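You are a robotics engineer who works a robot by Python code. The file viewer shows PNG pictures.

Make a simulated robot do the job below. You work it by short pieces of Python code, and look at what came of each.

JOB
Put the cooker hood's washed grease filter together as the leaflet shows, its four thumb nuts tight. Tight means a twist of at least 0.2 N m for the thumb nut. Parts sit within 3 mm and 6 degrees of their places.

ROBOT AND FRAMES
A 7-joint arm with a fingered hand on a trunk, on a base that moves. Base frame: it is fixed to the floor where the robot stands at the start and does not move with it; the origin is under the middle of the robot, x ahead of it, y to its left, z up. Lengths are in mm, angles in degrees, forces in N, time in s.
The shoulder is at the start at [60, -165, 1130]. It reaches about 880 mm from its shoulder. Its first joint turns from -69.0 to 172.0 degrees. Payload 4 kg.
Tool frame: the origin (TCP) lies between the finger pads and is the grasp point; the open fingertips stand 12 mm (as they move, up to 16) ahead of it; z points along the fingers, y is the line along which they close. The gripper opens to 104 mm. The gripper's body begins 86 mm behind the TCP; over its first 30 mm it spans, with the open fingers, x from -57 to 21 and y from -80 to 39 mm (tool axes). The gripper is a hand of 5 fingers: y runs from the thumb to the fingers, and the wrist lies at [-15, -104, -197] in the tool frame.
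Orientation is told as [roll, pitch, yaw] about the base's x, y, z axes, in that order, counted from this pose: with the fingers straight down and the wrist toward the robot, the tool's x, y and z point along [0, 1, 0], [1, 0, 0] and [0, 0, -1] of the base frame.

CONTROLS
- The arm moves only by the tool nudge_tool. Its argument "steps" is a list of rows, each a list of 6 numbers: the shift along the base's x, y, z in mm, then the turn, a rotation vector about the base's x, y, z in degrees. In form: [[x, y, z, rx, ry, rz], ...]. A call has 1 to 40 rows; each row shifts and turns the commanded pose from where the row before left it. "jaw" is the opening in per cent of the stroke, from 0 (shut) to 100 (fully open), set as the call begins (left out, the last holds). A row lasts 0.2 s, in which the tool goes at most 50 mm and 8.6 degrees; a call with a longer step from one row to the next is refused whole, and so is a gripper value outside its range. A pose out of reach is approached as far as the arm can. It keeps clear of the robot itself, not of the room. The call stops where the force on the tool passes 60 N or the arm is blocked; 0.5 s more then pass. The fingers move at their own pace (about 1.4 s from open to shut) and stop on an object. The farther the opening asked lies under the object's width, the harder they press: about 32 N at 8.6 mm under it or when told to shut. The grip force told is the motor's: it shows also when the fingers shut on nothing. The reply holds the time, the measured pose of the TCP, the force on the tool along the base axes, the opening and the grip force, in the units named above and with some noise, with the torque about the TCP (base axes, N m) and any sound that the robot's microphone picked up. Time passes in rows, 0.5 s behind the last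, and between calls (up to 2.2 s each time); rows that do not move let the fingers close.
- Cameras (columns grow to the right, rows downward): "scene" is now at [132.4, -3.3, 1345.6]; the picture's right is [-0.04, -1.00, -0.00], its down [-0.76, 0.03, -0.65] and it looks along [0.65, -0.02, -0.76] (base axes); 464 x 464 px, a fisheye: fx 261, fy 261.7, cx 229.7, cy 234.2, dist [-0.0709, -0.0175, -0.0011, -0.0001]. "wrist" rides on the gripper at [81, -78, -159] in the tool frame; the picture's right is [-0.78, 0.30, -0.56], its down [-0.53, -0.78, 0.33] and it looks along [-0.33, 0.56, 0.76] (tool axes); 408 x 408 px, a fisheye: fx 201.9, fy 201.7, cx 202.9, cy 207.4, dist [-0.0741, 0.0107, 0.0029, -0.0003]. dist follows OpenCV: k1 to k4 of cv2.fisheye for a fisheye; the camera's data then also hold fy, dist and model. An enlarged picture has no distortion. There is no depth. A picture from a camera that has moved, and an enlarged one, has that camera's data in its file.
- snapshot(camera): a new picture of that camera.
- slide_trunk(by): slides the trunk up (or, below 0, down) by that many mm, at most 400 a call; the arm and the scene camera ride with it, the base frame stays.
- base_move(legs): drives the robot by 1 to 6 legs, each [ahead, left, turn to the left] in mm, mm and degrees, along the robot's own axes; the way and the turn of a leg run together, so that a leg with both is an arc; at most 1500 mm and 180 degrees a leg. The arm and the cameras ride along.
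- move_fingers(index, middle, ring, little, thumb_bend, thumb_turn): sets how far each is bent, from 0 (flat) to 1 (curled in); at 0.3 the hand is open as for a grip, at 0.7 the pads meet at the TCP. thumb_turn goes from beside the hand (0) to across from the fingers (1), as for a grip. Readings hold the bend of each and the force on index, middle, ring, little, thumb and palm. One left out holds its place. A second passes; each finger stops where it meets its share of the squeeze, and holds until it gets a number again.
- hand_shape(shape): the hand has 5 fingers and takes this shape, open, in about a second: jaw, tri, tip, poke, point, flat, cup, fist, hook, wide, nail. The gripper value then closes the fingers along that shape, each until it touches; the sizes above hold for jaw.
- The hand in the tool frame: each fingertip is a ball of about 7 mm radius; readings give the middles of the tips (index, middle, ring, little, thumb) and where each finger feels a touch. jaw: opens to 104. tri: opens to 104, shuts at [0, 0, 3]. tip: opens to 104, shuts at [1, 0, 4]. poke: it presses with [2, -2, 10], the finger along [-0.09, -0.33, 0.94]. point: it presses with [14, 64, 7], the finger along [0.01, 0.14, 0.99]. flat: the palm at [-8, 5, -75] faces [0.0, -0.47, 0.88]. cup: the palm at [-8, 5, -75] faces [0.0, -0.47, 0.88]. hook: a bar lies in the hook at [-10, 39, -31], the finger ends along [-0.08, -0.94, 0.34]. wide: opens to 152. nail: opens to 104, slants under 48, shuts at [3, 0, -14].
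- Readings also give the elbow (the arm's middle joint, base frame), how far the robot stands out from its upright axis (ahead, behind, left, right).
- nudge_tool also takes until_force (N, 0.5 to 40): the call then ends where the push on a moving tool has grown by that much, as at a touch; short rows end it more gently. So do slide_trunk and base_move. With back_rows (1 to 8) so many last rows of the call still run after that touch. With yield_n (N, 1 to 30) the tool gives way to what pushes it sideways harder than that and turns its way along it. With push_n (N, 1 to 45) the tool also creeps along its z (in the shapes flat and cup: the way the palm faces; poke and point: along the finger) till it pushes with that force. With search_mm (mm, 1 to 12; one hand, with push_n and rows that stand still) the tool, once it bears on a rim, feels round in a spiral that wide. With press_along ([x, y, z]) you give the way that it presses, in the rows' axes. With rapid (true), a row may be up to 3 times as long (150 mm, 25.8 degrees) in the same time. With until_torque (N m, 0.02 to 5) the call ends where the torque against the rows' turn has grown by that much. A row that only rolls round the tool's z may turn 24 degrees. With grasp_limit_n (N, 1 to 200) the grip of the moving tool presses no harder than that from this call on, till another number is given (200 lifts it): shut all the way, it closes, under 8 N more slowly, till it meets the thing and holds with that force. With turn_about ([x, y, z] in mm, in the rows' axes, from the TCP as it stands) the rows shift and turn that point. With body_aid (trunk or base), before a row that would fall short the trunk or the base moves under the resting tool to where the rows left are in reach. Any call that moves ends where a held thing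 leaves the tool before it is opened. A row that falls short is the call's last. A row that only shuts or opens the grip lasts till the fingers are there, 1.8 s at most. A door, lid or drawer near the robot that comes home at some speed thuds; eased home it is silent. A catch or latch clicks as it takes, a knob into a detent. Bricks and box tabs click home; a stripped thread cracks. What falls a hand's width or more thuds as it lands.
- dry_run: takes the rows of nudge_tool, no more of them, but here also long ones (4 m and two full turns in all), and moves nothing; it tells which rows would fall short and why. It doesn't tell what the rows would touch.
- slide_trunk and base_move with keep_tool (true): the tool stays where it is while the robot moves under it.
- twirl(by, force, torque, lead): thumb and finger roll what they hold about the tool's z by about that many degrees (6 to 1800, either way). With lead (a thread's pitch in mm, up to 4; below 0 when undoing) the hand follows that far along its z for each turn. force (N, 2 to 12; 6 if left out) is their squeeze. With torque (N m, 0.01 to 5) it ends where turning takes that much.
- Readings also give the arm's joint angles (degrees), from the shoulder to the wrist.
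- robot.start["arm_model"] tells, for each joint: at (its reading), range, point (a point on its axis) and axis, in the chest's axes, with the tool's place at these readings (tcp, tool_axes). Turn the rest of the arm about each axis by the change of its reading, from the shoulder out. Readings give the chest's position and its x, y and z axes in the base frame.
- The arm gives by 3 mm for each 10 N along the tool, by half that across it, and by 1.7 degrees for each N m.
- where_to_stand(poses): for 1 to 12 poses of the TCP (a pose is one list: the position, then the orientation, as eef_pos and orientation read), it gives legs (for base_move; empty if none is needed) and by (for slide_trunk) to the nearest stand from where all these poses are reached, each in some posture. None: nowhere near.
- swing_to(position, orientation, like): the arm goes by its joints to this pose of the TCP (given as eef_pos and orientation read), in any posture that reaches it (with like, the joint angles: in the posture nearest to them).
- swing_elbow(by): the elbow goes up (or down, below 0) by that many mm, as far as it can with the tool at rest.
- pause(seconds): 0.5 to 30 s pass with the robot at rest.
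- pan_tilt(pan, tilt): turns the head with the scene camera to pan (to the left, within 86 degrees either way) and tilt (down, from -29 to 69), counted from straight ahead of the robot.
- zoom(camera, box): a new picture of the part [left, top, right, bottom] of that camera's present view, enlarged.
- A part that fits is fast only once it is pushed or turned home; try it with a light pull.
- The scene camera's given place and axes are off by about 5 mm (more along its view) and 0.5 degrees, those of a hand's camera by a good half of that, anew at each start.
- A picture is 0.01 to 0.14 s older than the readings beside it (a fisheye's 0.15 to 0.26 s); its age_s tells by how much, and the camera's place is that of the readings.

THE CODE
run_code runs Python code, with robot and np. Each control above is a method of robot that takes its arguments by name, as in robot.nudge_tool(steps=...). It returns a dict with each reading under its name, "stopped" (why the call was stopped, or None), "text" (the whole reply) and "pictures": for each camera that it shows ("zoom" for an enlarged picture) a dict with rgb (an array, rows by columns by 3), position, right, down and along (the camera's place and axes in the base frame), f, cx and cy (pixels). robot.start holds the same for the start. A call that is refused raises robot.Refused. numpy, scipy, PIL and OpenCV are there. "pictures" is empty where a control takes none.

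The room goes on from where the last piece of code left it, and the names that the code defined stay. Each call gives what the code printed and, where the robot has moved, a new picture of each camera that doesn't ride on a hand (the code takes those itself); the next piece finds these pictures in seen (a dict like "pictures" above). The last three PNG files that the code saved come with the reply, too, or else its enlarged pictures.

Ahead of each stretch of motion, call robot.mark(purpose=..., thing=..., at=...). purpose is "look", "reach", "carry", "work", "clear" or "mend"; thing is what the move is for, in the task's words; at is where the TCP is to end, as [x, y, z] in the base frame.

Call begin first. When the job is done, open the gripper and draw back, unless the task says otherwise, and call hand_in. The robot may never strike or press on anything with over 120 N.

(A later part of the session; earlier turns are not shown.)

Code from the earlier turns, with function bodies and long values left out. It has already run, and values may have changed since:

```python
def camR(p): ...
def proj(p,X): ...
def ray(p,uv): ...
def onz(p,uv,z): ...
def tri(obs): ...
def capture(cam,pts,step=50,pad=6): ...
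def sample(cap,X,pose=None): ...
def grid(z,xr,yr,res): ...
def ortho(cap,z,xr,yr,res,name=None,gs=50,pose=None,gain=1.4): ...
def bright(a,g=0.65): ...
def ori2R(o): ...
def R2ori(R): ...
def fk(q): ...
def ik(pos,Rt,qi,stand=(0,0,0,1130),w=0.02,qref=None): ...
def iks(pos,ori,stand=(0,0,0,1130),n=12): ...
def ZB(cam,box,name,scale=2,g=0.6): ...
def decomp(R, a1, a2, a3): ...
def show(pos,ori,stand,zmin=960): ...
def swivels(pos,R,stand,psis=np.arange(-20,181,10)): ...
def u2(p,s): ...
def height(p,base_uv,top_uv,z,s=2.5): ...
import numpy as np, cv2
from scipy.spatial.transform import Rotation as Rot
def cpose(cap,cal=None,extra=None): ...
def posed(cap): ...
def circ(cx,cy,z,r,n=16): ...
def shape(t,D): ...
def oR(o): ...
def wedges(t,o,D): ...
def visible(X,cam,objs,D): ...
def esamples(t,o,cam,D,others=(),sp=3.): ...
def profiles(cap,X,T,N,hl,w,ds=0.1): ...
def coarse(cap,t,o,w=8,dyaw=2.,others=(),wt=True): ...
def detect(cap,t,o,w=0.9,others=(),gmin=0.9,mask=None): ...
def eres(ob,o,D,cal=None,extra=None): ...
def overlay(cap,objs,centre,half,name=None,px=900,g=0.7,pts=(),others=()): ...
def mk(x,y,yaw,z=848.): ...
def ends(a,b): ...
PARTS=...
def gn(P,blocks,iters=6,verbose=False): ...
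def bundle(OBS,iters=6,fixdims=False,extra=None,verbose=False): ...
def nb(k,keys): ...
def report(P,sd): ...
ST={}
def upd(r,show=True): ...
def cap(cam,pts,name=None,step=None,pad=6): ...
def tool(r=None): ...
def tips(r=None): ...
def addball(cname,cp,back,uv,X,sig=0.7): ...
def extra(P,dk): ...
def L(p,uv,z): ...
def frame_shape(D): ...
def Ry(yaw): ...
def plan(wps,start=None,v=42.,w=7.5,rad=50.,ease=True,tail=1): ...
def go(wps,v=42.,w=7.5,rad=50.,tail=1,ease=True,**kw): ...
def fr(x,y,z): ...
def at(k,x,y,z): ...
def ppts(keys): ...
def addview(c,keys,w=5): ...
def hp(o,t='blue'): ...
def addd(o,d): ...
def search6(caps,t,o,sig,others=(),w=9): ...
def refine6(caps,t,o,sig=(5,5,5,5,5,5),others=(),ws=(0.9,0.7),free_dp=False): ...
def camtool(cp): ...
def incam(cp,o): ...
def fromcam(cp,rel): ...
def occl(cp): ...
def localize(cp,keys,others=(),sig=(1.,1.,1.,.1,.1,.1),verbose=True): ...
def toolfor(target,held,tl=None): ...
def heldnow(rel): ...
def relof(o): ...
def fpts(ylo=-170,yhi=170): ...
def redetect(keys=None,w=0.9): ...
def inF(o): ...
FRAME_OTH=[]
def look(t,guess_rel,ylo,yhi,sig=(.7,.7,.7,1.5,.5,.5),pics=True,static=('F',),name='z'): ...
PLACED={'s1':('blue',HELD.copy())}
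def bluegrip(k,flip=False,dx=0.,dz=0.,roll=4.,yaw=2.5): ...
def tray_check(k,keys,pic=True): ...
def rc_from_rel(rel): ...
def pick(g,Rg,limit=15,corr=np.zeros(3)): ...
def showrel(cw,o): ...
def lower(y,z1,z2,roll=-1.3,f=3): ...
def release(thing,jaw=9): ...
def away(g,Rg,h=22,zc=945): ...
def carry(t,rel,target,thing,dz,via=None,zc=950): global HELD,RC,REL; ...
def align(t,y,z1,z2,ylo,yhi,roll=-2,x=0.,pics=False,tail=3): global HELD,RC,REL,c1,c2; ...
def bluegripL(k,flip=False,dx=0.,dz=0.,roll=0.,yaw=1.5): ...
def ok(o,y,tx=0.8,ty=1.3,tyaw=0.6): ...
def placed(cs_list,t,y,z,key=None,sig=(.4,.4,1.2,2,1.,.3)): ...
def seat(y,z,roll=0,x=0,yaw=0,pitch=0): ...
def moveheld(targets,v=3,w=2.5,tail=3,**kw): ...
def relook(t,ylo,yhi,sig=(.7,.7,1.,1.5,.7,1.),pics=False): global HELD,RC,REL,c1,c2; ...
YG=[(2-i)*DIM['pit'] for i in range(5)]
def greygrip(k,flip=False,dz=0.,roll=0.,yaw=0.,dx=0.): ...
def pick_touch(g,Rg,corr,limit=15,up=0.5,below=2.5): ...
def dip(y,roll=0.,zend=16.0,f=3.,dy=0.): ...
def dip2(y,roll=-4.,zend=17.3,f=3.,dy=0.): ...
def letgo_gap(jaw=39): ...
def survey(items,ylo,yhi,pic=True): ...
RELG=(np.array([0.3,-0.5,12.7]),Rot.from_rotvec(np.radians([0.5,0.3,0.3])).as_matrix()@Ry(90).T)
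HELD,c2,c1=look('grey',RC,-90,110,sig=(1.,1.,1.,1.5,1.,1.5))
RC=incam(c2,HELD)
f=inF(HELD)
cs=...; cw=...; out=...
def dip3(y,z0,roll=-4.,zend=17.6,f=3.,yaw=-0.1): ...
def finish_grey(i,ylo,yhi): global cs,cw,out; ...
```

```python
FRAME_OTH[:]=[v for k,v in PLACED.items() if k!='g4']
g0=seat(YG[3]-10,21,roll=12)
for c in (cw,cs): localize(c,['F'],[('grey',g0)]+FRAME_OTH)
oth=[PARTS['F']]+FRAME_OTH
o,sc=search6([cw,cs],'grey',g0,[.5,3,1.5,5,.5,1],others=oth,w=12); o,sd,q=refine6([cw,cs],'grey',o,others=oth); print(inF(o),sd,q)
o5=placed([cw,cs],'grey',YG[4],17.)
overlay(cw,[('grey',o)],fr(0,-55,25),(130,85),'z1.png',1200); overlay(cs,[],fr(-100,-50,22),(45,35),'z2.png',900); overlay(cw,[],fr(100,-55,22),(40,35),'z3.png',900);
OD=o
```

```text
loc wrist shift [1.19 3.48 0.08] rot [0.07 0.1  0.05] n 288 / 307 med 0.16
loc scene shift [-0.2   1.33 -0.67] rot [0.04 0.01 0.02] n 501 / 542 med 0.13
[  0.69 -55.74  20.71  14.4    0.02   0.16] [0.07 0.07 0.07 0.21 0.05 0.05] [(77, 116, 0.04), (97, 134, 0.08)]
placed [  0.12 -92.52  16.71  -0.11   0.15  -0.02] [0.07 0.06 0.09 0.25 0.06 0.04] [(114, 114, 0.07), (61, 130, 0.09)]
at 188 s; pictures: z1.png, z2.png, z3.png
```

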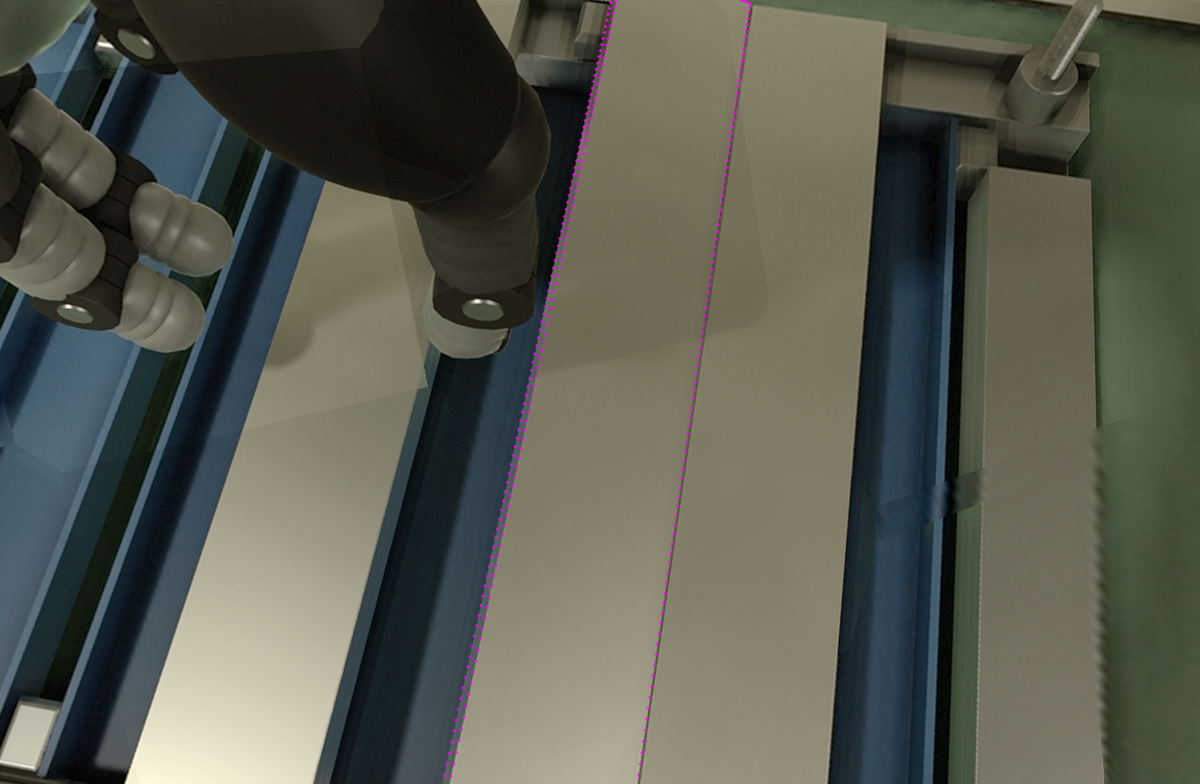

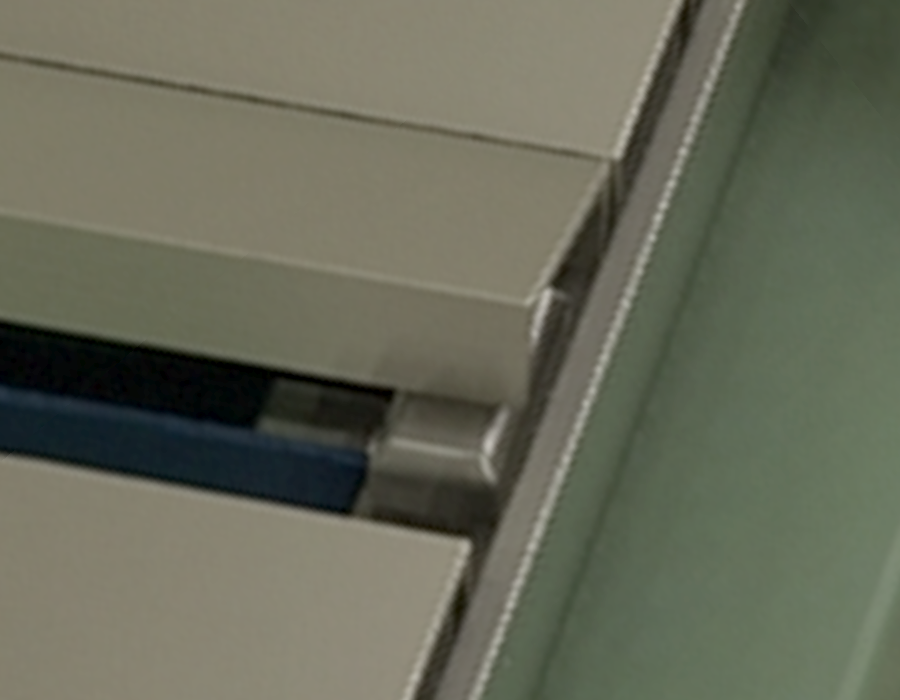

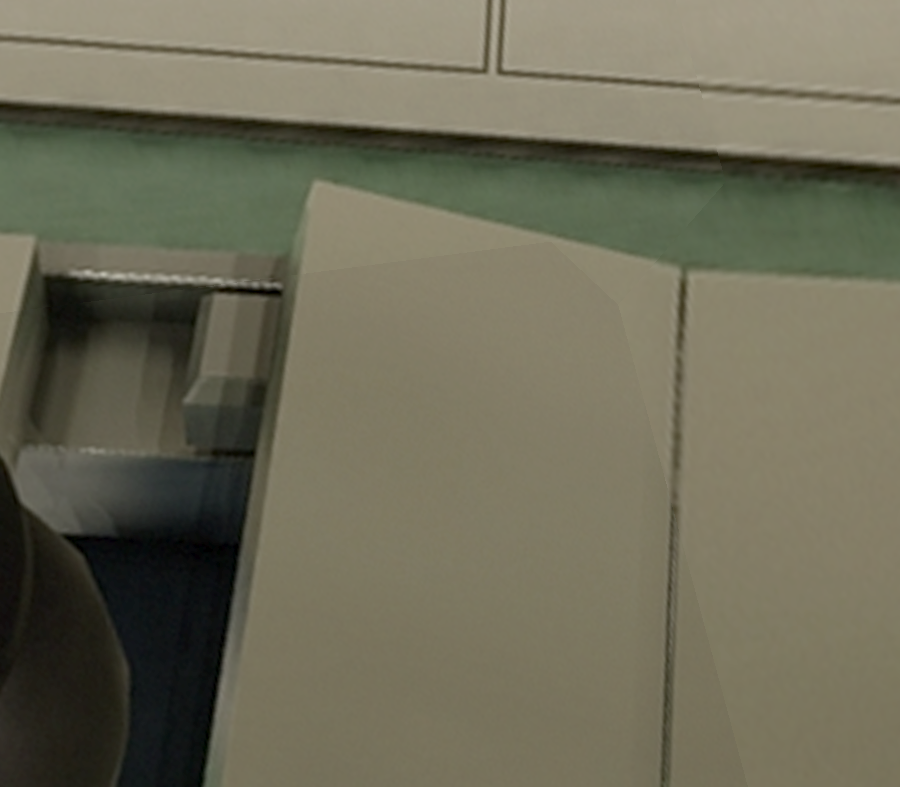

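```python
pc,Rc=camtool(cw); p,R=tool(); print(ST['fingertips'])
Rn=Rot.from_rotvec(oR(PARTS['F'][1])@np.radians([1.5,0,0])).as_matrix()@Ry(82.6)
tipT=np.array([2.,-31.,12.]); tgt=fr(0.5,-60,31.6)-Rn@tipT+(p-pc)
robot.mark(purpose='mend',thing='grey baffle',at=(tgt+oR(PARTS['F'][1])@[0,11,-3]).round(1).tolist())
wps=[(tgt+[0,0,14],Rn,8),(tgt+[0,0,3],Rn)]
txt=robot.dry_run(steps=plan(wps+[(tgt-[0,0,5],Rn)]))['text']; assert txt.startswith('every row'),txt
r=go(wps,v=12,w=3,tail=0)
left=oR(PARTS['F'][1])@np.array([0,1.,0])
r=upd(robot.nudge_tool(steps=[[0]*6]*3,push_n=3)); print(r['text'][-300:])
```

```text
[[9.0, 27.3, 4.3], [-9.2, 27.9, 3.8], [-25.0, -6.8, -56.3], [-35.4, -8.2, -61.5], [-0.5, -28.4, 2.6]]
t 188.9 stop: None | pos [449.6, -352.0, 900.5] [-0.1, -1.5, 82.9] F [0.0, 0.7, -0.6] T [0.03, 0.0, 0.03] gap 39.8 0.1 ff [0.0, 0.1, 0.1, 0.1, 0.0, 0.0] q [  53.   81.  -58.   54.  122. -102. -118.]
    {"joints allow a turn about the tool's z of": [140.0, -60.0]}
t 189.7 stop: None | pos [449.0, -351.0, 897.1] [-0.2, -1.4, 82.8] F [0.1, 0.7, 0.6] T [0.02, -0.01, 0.0] gap 39.8 0.0 ff [0.0, 0.0, 0.0, 0.0, 0.0, 0.0] q [  52.   82.  -58.   54.  122. -102. -118.]
    {'mean force': [0.07, -0.14, -0.09], "joints allow a turn about the tool's z of": [140.0, -60.0]}
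0.0, -60.0]
trunk travel left (down, up): [-663.0, 247.0]
robot x, y, heading: [145.2, 254.4, -7.0]
stands out: [439.0, 240.0, 240.0, 738.0]
chest position: [148.4, 251.9, 1166.7]
chest axes: [[0.9923, -0.1237, -0.0014], [0.1237, 0.9923, 0.0048], [0.0008, -0.0049, 1.0]]
head pan, tilt: [-21.9, 51.9]
at 190 s; pictures: scene
```

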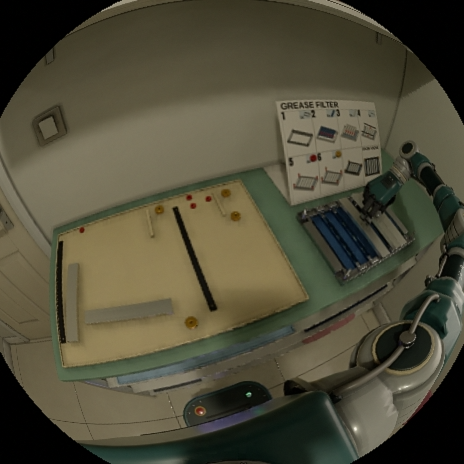

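```python
r=upd(robot.nudge_tool(steps=[[0]*6]*4,push_n=3))
T=tips(); cw=cap('wrist',np.r_[hp(OD,'grey'),fpts(-120,110),T[[0,1,4]]],step=65); localize(cw,['F'],[('grey',OD)]+FRAME_OTH,sig=(2,2,2,.1,.1,.1))
pc,Rc=camtool(cw); print([inF(np.r_[Rc@np.array(t)+pc,0,0,0])[:3] for t in np.array(ST['fingertips'])[[0,1,4]]])
overlay(cw,[('grey',OD)],fr(0,-40,28),(70,50),'z1.png',1000);
```

```text
t 190.7 stop: None | pos [450.8, -351.9, 896.0] [-0.2, -1.1, 82.8] F [0.4, -0.9, 3.7] T [-0.12, 0.03, 0.0] gap 39.4 0.0 ff [0.0, 0.1, 0.1, 0.0, 4.1, 0.0] q [  52.   81.  -58.   54.  122. -101. -118.]
    {'mean force': [0.18, -0.06, 2.47], 'touch': [None, None, None, None, [3.5, -31.6, 12.5]], "joints allow a turn about the tool's z of": [140.0, -60.0]}
loc wrist shift [ 0.47  2.86 -0.76] rot [-0.01  0.05  0.02] n 304 / 304 med 0.13
[array([-6.09, -1.18, 39.77]), array([12.11, -0.54, 40.37]), array([  3.56, -56.87,  40.33])]
at 191 s; pictures: scene, z1.png
```

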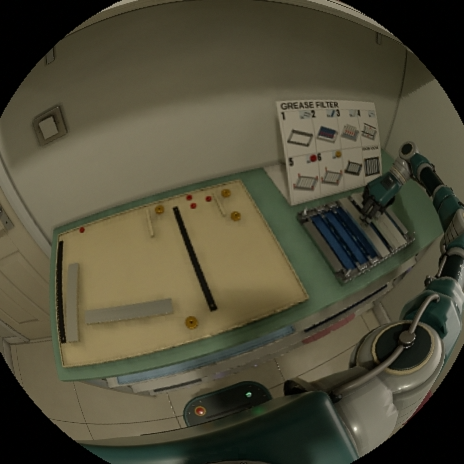

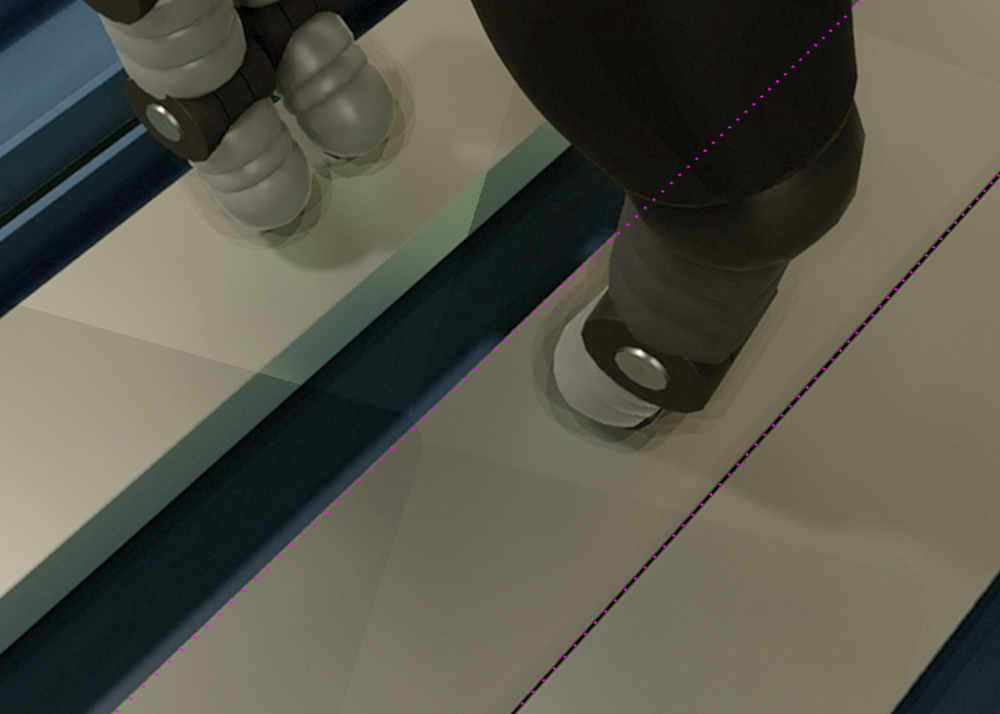

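```python
r=upd(robot.nudge_tool(steps=[list(left*2.0)+[0,0,0]]*6+[[0]*6]*2,push_n=3))
def regrey(g0,sig=(.5,3,1.5,5,.5,1),ylo=-150,yhi=110):
    global cw,cs
    cw=cap('wrist',np.r_[hp(g0,'grey'),fpts(ylo,yhi)],step=65); cs=cap('scene',np.r_[hp(g0,'grey'),fpts()],step=55)
    for c in (cw,cs): localize(c,['F'],[('grey',g0)]+FRAME_OTH,sig=(2,2,2,.1,.1,.1))
    oth=[PARTS['F']]+FRAME_OTH
    o,sc=search6([cw,cs],'grey',g0,sig,others=oth,w=12); o,sd,q=refine6([cw,cs],'grey',o,others=oth); print(inF(o),sd,q)
    overlay(cs,[('grey',o)],fr(0,-30,20),(150,100),'z1.png',1100,others=oth); return o
o=regrey(seat(YG[3]-4,19,roll=7))
```

```text
t 192.7 stop: None | pos [452.7, -338.7, 893.3] [-0.3, -1.4, 82.8] F [0.4, 0.3, 0.5] T [-0.06, 0.03, 0.04] gap 38.5 0.0 ff [0.0, 0.1, 0.1, 0.0, 0.5, 0.0] q [  51.   83.  -58.   58.  124.  -99. -116.]
    {'mean force': [0.01, 0.36, -0.22], 'touch': [None, None, None, None, [4.3, -31.4, 11.6]], "joints allow a turn about the tool's z of": [140.0, -60.0]}
loc wrist shift [ 2.13  2.71 -1.59] rot [0.05 0.09 0.05] n 323 / 336 med 0.12
loc scene shift [-0.35  1.3  -0.78] rot [ 0.06 -0.01  0.01] n 483 / 532 med 0.12
[ -0.07 -45.91  16.59  -0.32   0.05   0.11] [0.07 0.08 0.08 0.27 0.06 0.06] [(66, 118, 0.06), (96, 128, 0.09)]
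at 193 s; pictures: scene, z1.png
```

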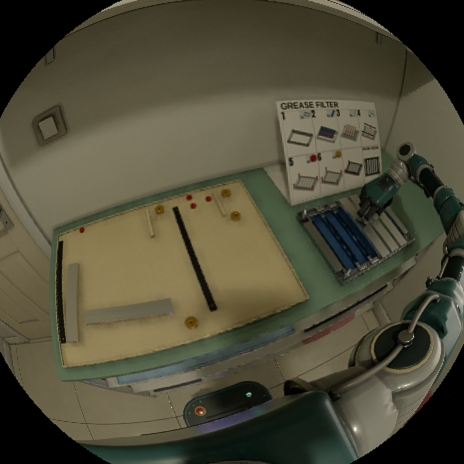

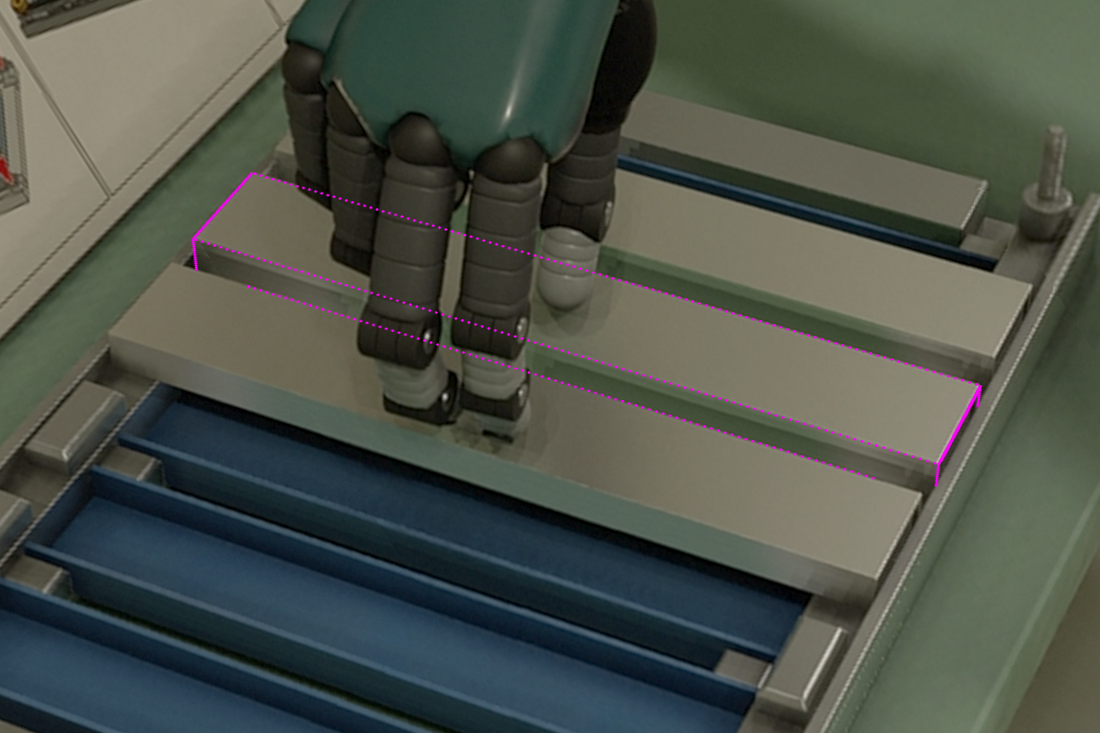

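```python
PLACED['g4']=('grey',o.copy())
def shiftF(d,dyaw=0.):
    F=PARTS['F'][1].copy(); loc={k:inF(v[1]) for k,v in PLACED.items()}
    PARTS['F']=('frame',F+np.r_[d[0],d[1],0,0,0,dyaw])
    for k,l in loc.items(): PLACED[k]=(PLACED[k][0],seat(l[1],l[2],roll=0,x=l[0],yaw=l[5]))
    FRAME_OTH[:]=list(PLACED.values())
shiftF([0.2,-1.5])
g,Rg=greygrip('G4',dz=0.3)
p,R=tool(); robot.mark(purpose='reach',thing='grey baffle',at=g.round(1).tolist())
wps=away(g+[0.7,-1.8,0],Rg); txt=robot.dry_run(steps=plan(wps))['text']; assert txt.startswith('every row'),txt
r=go(wps,tail=2,jaw=43)
cw,pc,Rc=tray_check('G4',['G5','N1','R1'])
print('off',pc-(g+[0,0,22]))
```

```text
t 196.9 stop: None | pos [542.6, 325.3, 891.9] [0.0, 0.1, 164.6] F [0.6, -0.8, 0.3] T [0.01, 0.02, 0.02] gap 41.6 0.1 ff [0.1, 0.0, 0.1, 0.1, 0.0, 0.0] q [ 73.   7. -81.  84. 109. -98. -92.]
    {'mean force': [0.14, 0.5, 0.15], "joints allow a turn about the tool's z of": [230.0, -100.0]}
loc wrist shift [-1.39 -0.43 -0.17] rot [-0.01  0.04 -0.02] n 234 / 254 med 0.13
tool by camera [540.89 327.19 892.54] reading [542.6 325.3 891.9]
off [-0.71 -0.45  0.83]
at 197 s; pictures: scene, z1.png
```

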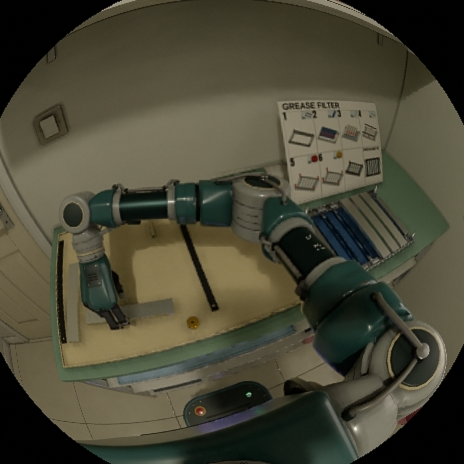

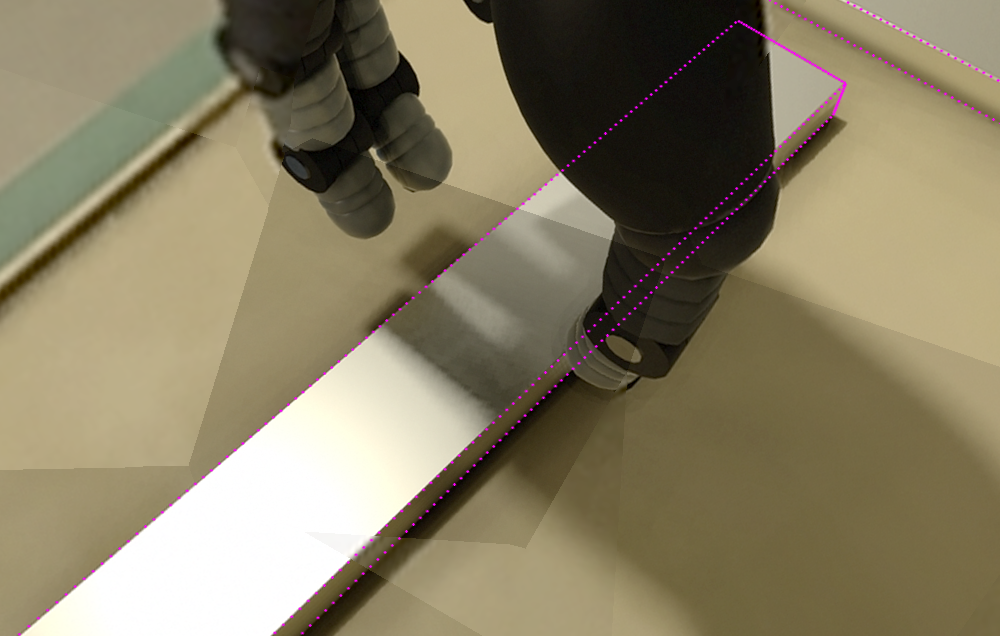

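```python
corr=(tool()[0]-pc)*[0.7,0.7,0.5]
r=pick(g,Rg,limit=16,corr=corr); assert 24<ST['finger_gap']<34 and ST['finger_force']>8
r=carry('grey',RELG,seat(YG[1],36,x=-2,roll=-8,pitch=1)-[0,1,0,0,0,0],'grey baffle',16)
HELD,c2,c1=look('grey',RC,-40,160,sig=(1.,1.,1.,1.5,1.,1.5)); showrel(c2,HELD); RC=incam(c2,HELD); REL=relof(HELD)
```

```text
t 198.4 stop: None | pos [541.1, 325.7, 869.3] [-0.1, 0.1, 164.6] F [-0.3, 0.1, 0.4] T [0.02, -0.01, -0.02] gap 41.6 0.0 ff [0.0, 0.0, 0.0, 0.0, 0.1, 0.1] q [ 71.   7. -82.  83. 107. -97. -94.]
    {"joints allow a turn about the tool's z of": [230.0, -100.0]}
t 199.9 stop: None | pos [541.1, 325.7, 869.3] [-0.1, 0.1, 164.6] F [0.4, 0.5, -0.6] T [0.01, -0.03, 0.0] gap 27.2 16.1 ff [8.5, 7.4, 0.0, 0.0, 15.8, 0.0] q [ 71.   7. -82.  84. 107. -97. -94.]
    {'mean force': [-0.08, -0.28, -0.02], 'touch': [[8.3, 17.4, 3.6], [-7.8, 17.0, 4.2], None, None, [0.2, -16.7, 3.1]], "joints allow a turn about the tool's z of": [230.0, -100.0]}
t 204.4 stop: None | pos [459.5, -272.5, 900.5] [1.1, 7.6, 83.1] F [0.2, -0.2, -1.0] T [0.01, 0.03, -0.01] gap 28.0 15.7 ff [8.9, 7.1, 0.0, 0.1, 15.9, 0.1] q [  62.   90.  -72.   84.  120.  -86. -100.]
    {'mean force': [0.16, 0.3, -0.95], 'touch': [[9.7, 17.1, 4.0], [-9.4, 16.4, 4.7], None, None, [0.3, -16.4, 2.8]], "joints allow a turn about the tool's z of": [80.0, -90.0]}
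loc wrist shift [ 1.94  1.54 -0.19] rot [0.12 0.06 0.11] n 161 / 174 med 0.13
loc scene shift [ 0.53  0.09 -0.54] rot [0.05 0.02 0.05] n 456 / 490 med 0.11
held in frame [ 0.76 48.12 35.13 -7.76  1.21  0.87] [0.07 0.1  0.1  0.37 0.07 0.06] [(94, 134, 0.09), (62, 120, 0.13)]
in hand [-0.3   0.67 13.46] [ 0.19  0.13 -0.61]
at 204 s; pictures: scene, z1.png, z2.png
```

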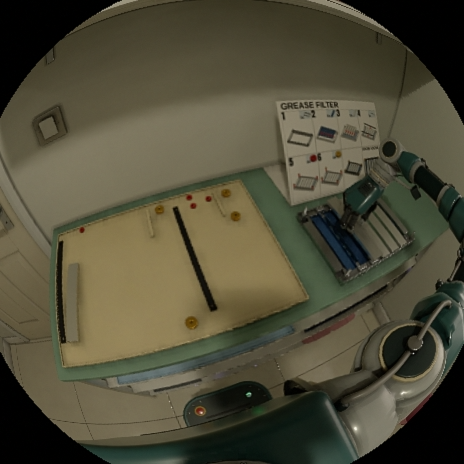

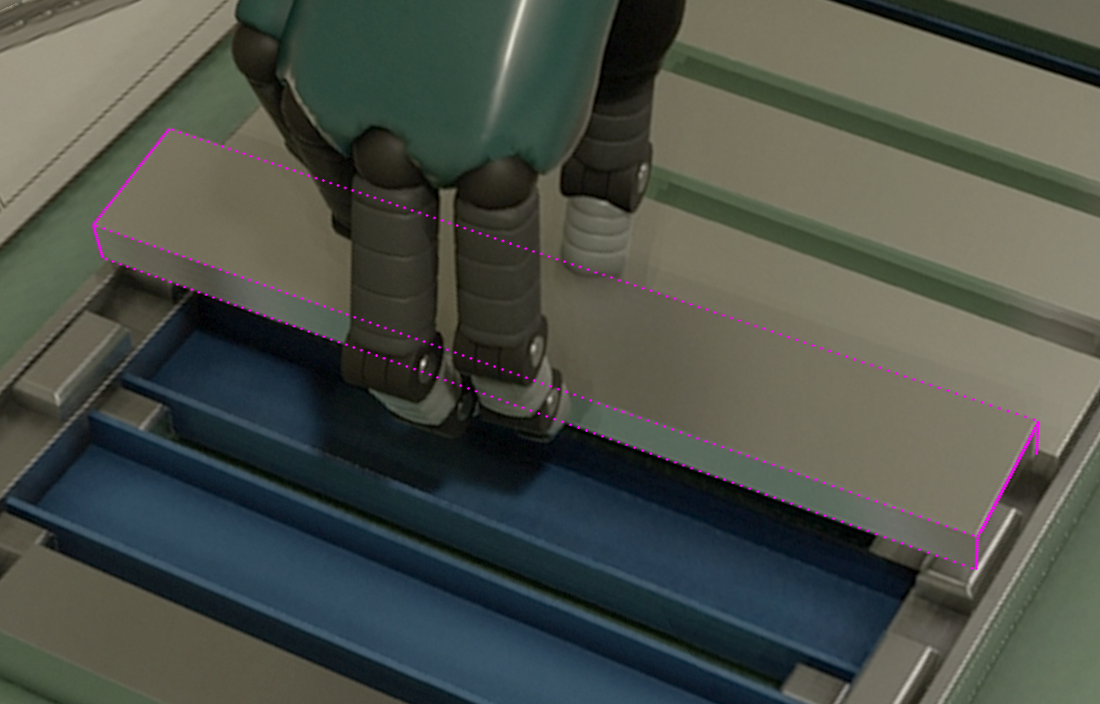

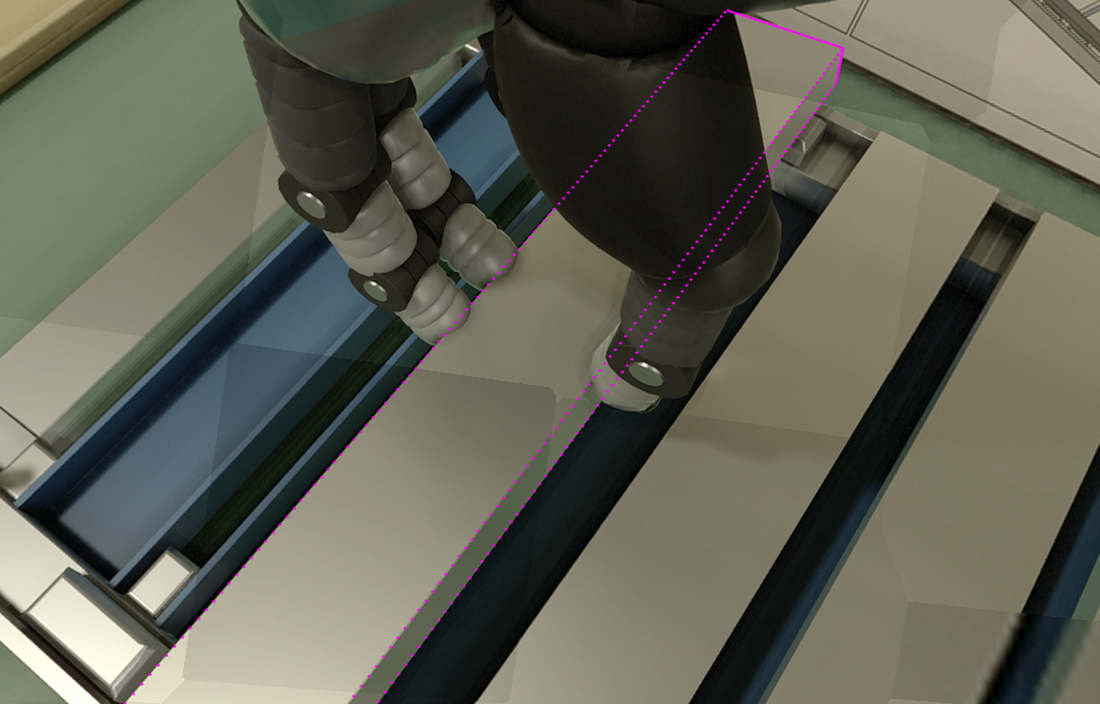

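```python
def dip4(y,z0,roll=-8.,zend=19.2,f=3.,yaw=0.):
    T=[seat(y,z0-0.5,roll=roll,x=-0.6,pitch=1.0,yaw=yaw),seat(y,24.8,roll=roll,x=-0.6,pitch=1.0,yaw=yaw),seat(y,24.5,roll=roll,x=0.4,pitch=1.0,yaw=yaw),seat(y,21.5,roll=roll,x=0.3,pitch=0.2),seat(y,zend,roll=roll,x=0.1,pitch=0)]
    return moveheld(T,v=[2,1.8,0.7,1.5,1.2],tail=1,until_force=f)
moveheld([seat(YG[1]+0.1,31,roll=-8,x=-0.6,pitch=1)],v=2.5,tail=3)
relook('grey',-40,160)
f=inF(HELD)
if abs(f[1]-YG[1])<1.5 and abs(f[5])<0.6:
    dip4(YG[1]+0.1,f[2])
    relook('grey',-40,160,sig=(.7,.7,1.5,1.5,1.,.7))
```

```text
t 205.5 stop: None | pos [457.5, -275.1, 896.5] [0.6, 7.8, 82.0] F [0.1, 0.3, 0.1] T [0.0, -0.02, 0.04] gap 28.0 15.9 ff [8.8, 7.1, 0.2, 0.0, 15.8, 0.0] q [  61.   91.  -72.   84.  120.  -84. -100.]
    {'mean force': [0.09, 0.06, -0.66], 'touch': [[9.8, 16.9, 3.9], [-9.4, 17.8, 3.8], None, None, [0.6, -16.9, 3.1]], "joints allow a turn about the tool's z of": [80.0, -100.0]}
loc wrist shift [ 1.33  1.31 -0.45] rot [0.04 0.03 0.04] n 156 / 167 med 0.11
loc scene shift [ 0.46  0.08 -0.56] rot [0.05 0.02 0.05] n 447 / 482 med 0.11
held in frame [-0.09 46.04 30.85 -7.94  0.85 -0.13] [0.07 0.1  0.1  0.37 0.07 0.05] [(94, 134, 0.09), (61, 120, 0.11)]
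in hand [-0.36  0.63 13.35] [ 0.22  0.05 -0.6 ]
t 208.3 stop: None | pos [456.6, -276.0, 885.0] [-0.3, 7.8, 82.2] F [-0.2, 1.1, -0.4] T [0.0, 0.03, 0.04] gap 28.0 16.0 ff [9.1, 6.9, 0.0, 0.0, 15.9, 0.0] q [  60.   91.  -73.   84.  121.  -82. -101.]
    {'touch': [[8.8, 16.9, 2.9], [-9.2, 17.1, 4.2], None, None, [0.7, -16.5, 2.3]], "joints allow a turn about the tool's z of": [70.0, -100.0]}
loc wrist shift [1.9  1.98 0.56] rot [0.06 0.05 0.23] n 160 / 166 med 0.15
loc scene shift [ 0.38  0.01 -0.63] rot [0.06 0.02 0.06] n 442 / 476 med 0.11
held in frame [-0.5  46.23 20.22 -8.44  0.53 -0.34] [0.06 0.08 0.09 0.31 0.07 0.05] [(103, 133, 0.1), (60, 120, 0.05)]
in hand [-0.14 -0.02 12.57] [ 0.6   0.55 -0.47]
at 208 s; pictures: scene, z1.png
```

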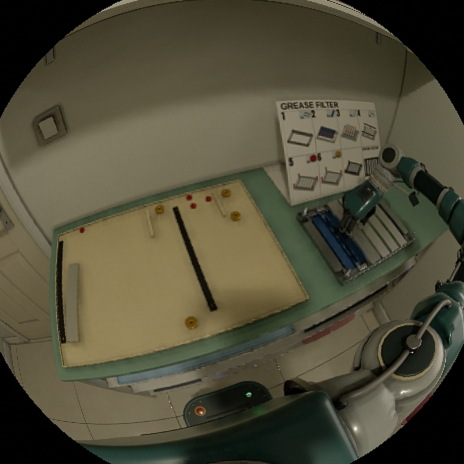

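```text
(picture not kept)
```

```python
moveheld([seat(YG[1]+0.2,20.0,roll=-8,x=0.2,pitch=0.2,yaw=-0.1),seat(YG[1]+0.2,19.0,roll=-7,x=0.2,pitch=-0.1,yaw=0)],v=1,w=1,tail=1)
relook('grey',-40,160,sig=(.7,.7,1.5,1.5,1.,.7))
def letgo_gap(jaw=37):
    p,R=tool(); robot.mark(purpose='clear',thing='grey baffle',at=(p+[0,0,70]).round(1).tolist())
    l=oR(PARTS['F'][1])@np.array([0,1,0.])
    upd(robot.nudge_tool(steps=[list(l*0.8)+[0,0,0],[0]*6,[0]*6],jaw=jaw))
    return upd(robot.nudge_tool(steps=[list(-l*0.3+[0,0,1.5])+[0,0,0],list(-l*0.7+[0,0,2.5])+[0,0,0],list(-l*.8+[0,0,4])+[0,0,0],[0,0,10,0,0,0],[0,0,12,0,0,0],[0]*6]))
f=inF(HELD)
if f[2]<20 and abs(f[4])<0.45 and abs(f[0])<0.5:
    letgo_gap()
    out,cw,cs=survey([('grey',YG[1],16.8),('grey',YG[2],16.8)],-80,160)
```

```text
t 209.2 stop: None | pos [457.3, -275.3, 884.3] [-0.5, 6.4, 82.2] F [0.2, -0.1, 1.9] T [0.04, 0.0, 0.07] gap 28.0 15.4 ff [9.2, 7.0, 0.0, 0.0, 16.6, 0.1] q [  60.   90.  -73.   83.  122.  -82. -103.]
    {'touch': [[9.3, 16.8, 3.9], [-9.3, 17.5, 3.7], None, None, [0.5, -17.1, 3.0]], "joints allow a turn about the tool's z of": [70.0, -90.0]}
loc wrist shift [2.43 1.4  0.24] rot [-0.08  0.02  0.12] n 156 / 167 med 0.17
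loc scene shift [ 0.68  0.05 -0.63] rot [0.05 0.03 0.05] n 441 / 473 med 0.11
held in frame [ 0.58 45.35 18.23 -6.82  0.   -0.11] [0.06 0.09 0.09 0.31 0.07 0.06] [(99, 127, 0.09), (60, 119, 0.1)]
in hand [-0.21  0.72 13.82] [ 0.37  0.46 -0.47]
at 209 s; pictures: scene, z1.png
```

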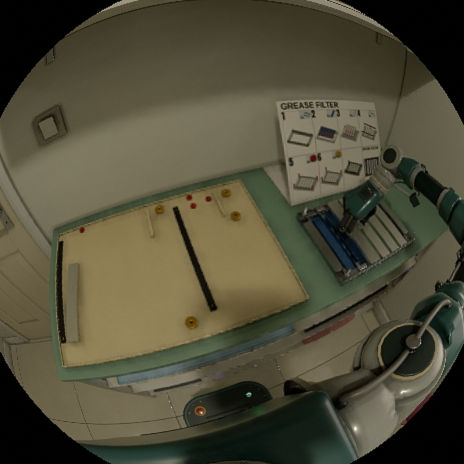

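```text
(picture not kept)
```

```python
letgo_gap()
out,cw,cs=survey([('grey',YG[1],16.8),('grey',YG[2],16.8)],-80,160)
```

```text
t 211.0 stop: None | pos [457.5, -273.7, 883.6] [-0.5, 6.4, 82.2] F [0.4, 3.8, 0.2] T [0.0, 0.01, 0.03] gap 38.5 0.1 ff [0.1, 0.0, 0.0, 0.0, 4.7, 0.0] q [  60.   90.  -73.   83.  122.  -82. -103.]
    {'mean force': [1.02, 2.75, 0.89], 'touch': [None, None, None, None, [4.0, -30.4, 5.9]], "joints allow a turn about the tool's z of": [70.0, -90.0]}
t 212.6 stop: None | pos [456.3, -276.2, 913.7] [-0.5, 6.5, 82.1] F [0.6, -0.4, -0.9] T [0.02, 0.01, -0.01] gap 38.7 0.0 ff [0.1, 0.0, 0.0, 0.1, 0.0, 0.0] q [  62.   91.  -70.   84.  122.  -86. -101.]
    {"joints allow a turn about the tool's z of": [80.0, -90.0]}
loc wrist shift [ 0.93  0.33 -1.15] rot [ 0.02 -0.01  0.09] n 191 / 201 med 0.14
loc scene shift [-0.07 -0.19 -0.56] rot [ 0.04 -0.    0.02] n 449 / 488 med 0.1
placed [ 0.38 46.22 16.91 -0.7   0.05  0.07] [0.07 0.07 0.08 0.26 0.06 0.05] [(66, 119, 0.07), (113, 130, 0.11)]
placed [-0.14 -0.69 16.56 -0.38  0.1  -0.01] [0.07 0.08 0.09 0.31 0.07 0.04] [(63, 86, 0.1), (92, 128, 0.1)]
at 213 s; pictures: scene, z1.png
```

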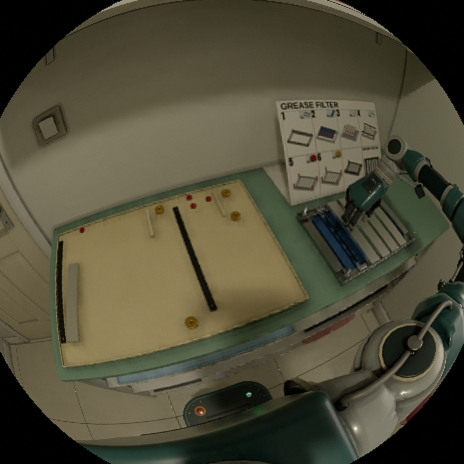

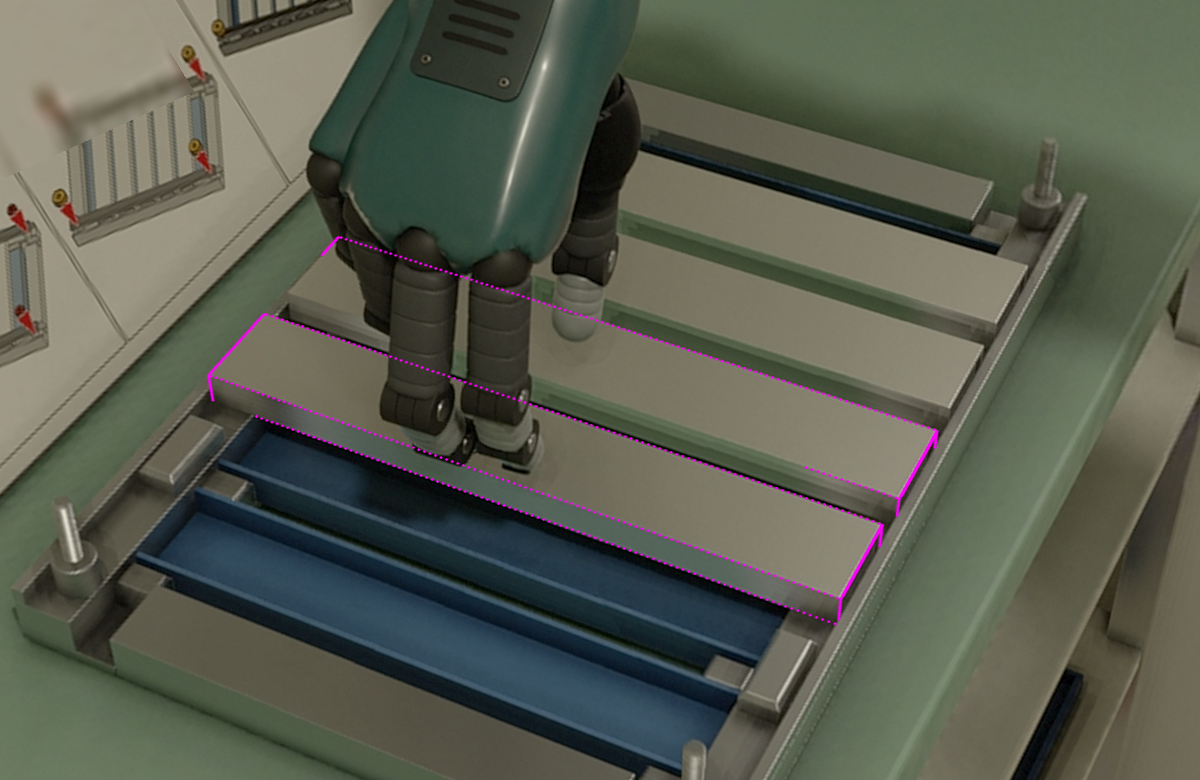

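```python
PLACED['g2']=('grey',out[0].copy()); FRAME_OTH.append(PLACED['g2'])
g,Rg=greygrip('G5',dz=0.3); g=g+Rg@np.array([0,-1.5,0])
robot.mark(purpose='reach',thing='grey baffle',at=g.round(1).tolist())
p,R=tool(); wps=[(p+[3,10,36],None,30)]+away(g+[0.7,-1.8,0],Rg)[2:]; txt=robot.dry_run(steps=plan(wps))['text']; assert txt.startswith('every row'),txt
r=go(wps,tail=2,jaw=42)
T=tips(); cw=cap('wrist',np.r_[ppts(['G5','R2','W4']),at('R2',0,30,0)[None],T[[0,1,4]]],step=70); localize(cw,['R2','W4'],[PARTS['G5']],sig=(2,2,2,.1,.1,.1))
o,sc=coarse(cw,*PARTS['G5'],w=4,dyaw=1); print(o-PARTS['G5'][1],sc)
pc,Rc=camtool(cw); print('off',pc-(g+[0,0,22]))
overlay(cw,[('grey',o),PARTS['R2']],at('G5',0,25,10),(150,100),'z1.png',1300);
```

```text
t 217.9 stop: None | pos [634.8, 460.9, 891.1] [-0.5, -0.3, 76.6] F [0.3, -0.6, -0.2] T [-0.02, -0.05, -0.01] gap 43.2 0.0 ff [0.0, 0.0, 0.0, 0.0, 0.1, 0.1] q [ 74.   2. -85.  84.  75. -56.  -3.]
    {'mean force': [0.23, 0.18, -0.3], "joints allow a turn about the tool's z of": [110.0, -70.0]}
loc wrist shift [ 3.1   4.64 -1.66] rot [ 0.01  0.03 -0.01] n 55 / 77 med 0.14
[4.  0.  0.  0.  0.  0.2] 0.43243086
off [ 5.66  0.99 -2.07]
at 218 s; pictures: scene, z1.png
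```

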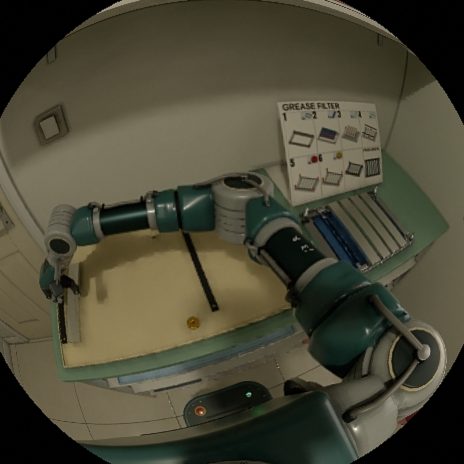

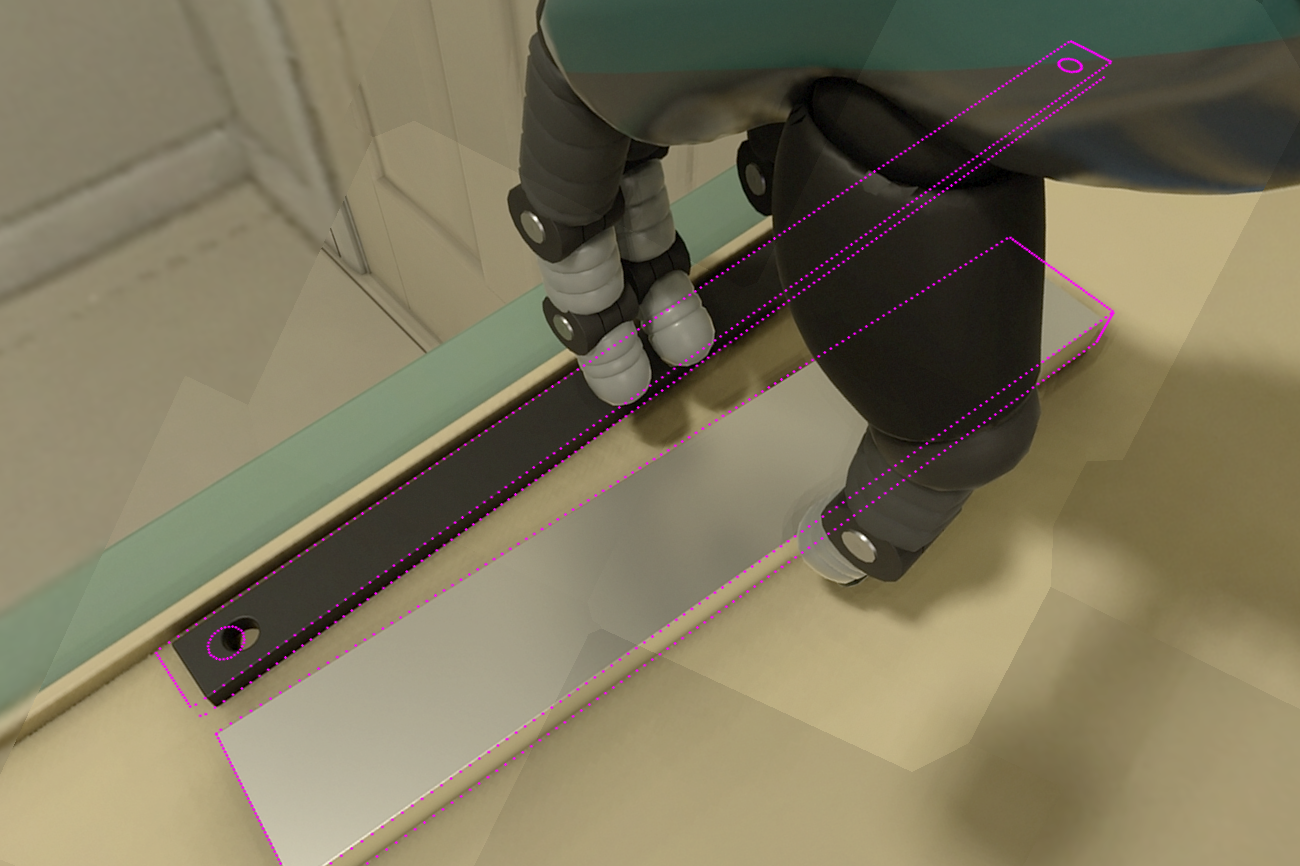

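```python
localize(cw,['R2','G5'],sig=(1.5,1.5,1.,.07,.07,.07))
o,sc=coarse(cw,*PARTS['G5'],w=3,dyaw=1); print(o-PARTS['G5'][1],sc); o2,sc=coarse(cw,*PARTS['R2'],w=3,dyaw=0.4); print(o2-PARTS['R2'][1],sc)
pc,Rc=camtool(cw); print('off',pc-(g+[0,0,22]),tool()[0]-pc)
corr=(tool()[0]-pc)*[0.7,0.7,0.5]
assert np.abs(corr).max()<3.5
r=pick(g,Rg,limit=16,corr=corr); assert 24<ST['finger_gap']<34 and ST['finger_force']>8
RELG=(np.array([0.,0.,13.2]),Rot.from_rotvec(np.radians([0.3,0.2,0.])).as_matrix()@Ry(90).T)
r=carry('grey',RELG,seat(YG[0],34,x=-2.5,roll=-8,pitch=1)-[0,1.5,0,0,0,0],'grey baffle',15)
HELD,c2,c1=look('grey',RC,0,170,sig=(1.,1.,1.,1.5,1.,1.5)); showrel(c2,HELD); RC=incam(c2,HELD); REL=relof(HELD)
```

```text
loc wrist shift [0.63 2.72 2.29] rot [-0.    0.01  0.06] n 108 / 149 med 0.14
[ 1.4 -0.2  0.   0.   0.   0. ] 0.5166051
[ 0.6 -0.2  0.   0.   0.   0. ] 0.44687614
off [ 3.13 -1.    1.83] [ 0.46 -0.99 -2.44]
t 219.2 stop: None | pos [630.1, 461.9, 869.8] [0.2, 0.1, 76.0] F [0.4, 0.4, -0.5] T [0.0, -0.01, -0.02] gap 43.2 0.1 ff [0.0, 0.0, 0.1, 0.0, 0.1, 0.0] q [ 72.   2. -86.  83.  74. -54.  -3.]
    {"joints allow a turn about the tool's z of": [110.0, -70.0]}
t 220.5 stop: None | pos [630.1, 462.0, 869.4] [0.2, 0.1, 76.0] F [-0.1, 0.0, -0.5] T [0.0, 0.01, 0.02] gap 28.7 16.3 ff [8.4, 6.4, 0.1, 0.0, 14.7, 0.1] q [ 72.   2. -86.  83.  74. -54.  -3.]
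    {'mean force': [-0.04, -0.18, 0.15], 'touch': [[6.9, 16.4, 3.7], [-9.7, 15.3, 2.3], None, None, [0.2, -18.1, 2.7]], "joints allow a turn about the tool's z of": [110.0, -70.0]}
t 226.3 stop: None | pos [463.2, -230.8, 898.0] [0.8, 7.5, 82.7] F [0.0, 0.0, -1.6] T [-0.04, 0.0, -0.01] gap 26.8 15.8 ff [8.8, 6.8, 0.1, 0.0, 15.6, 0.1] q [ 61.  91. -71.  92. 120. -81. -93.]
    {'mean force': [-0.03, -0.19, -0.9], 'touch': [[8.3, 15.7, 4.2], [-8.6, 15.5, 3.8], None, None, [0.1, -17.6, 2.5]], "joints allow a turn about the tool's z of": [220.0, -110.0]}
loc wrist shift [1.32 0.33 0.4 ] rot [0.02 0.03 0.07] n 135 / 153 med 0.12
loc scene shift [ 0.26 -0.21 -0.87] rot [0.05 0.01 0.02] n 406 / 456 med 0.12
held in frame [ 2.47 90.71 32.68 -7.79 -0.44 -0.74] [0.07 0.1  0.1  0.37 0.07 0.05] [(92, 134, 0.07), (59, 120, 0.1)]
in hand [-2.59 -0.36 13.38] [ 0.32 -1.15  0.83]
at 226 s; pictures: scene, z1.png, z2.png
```

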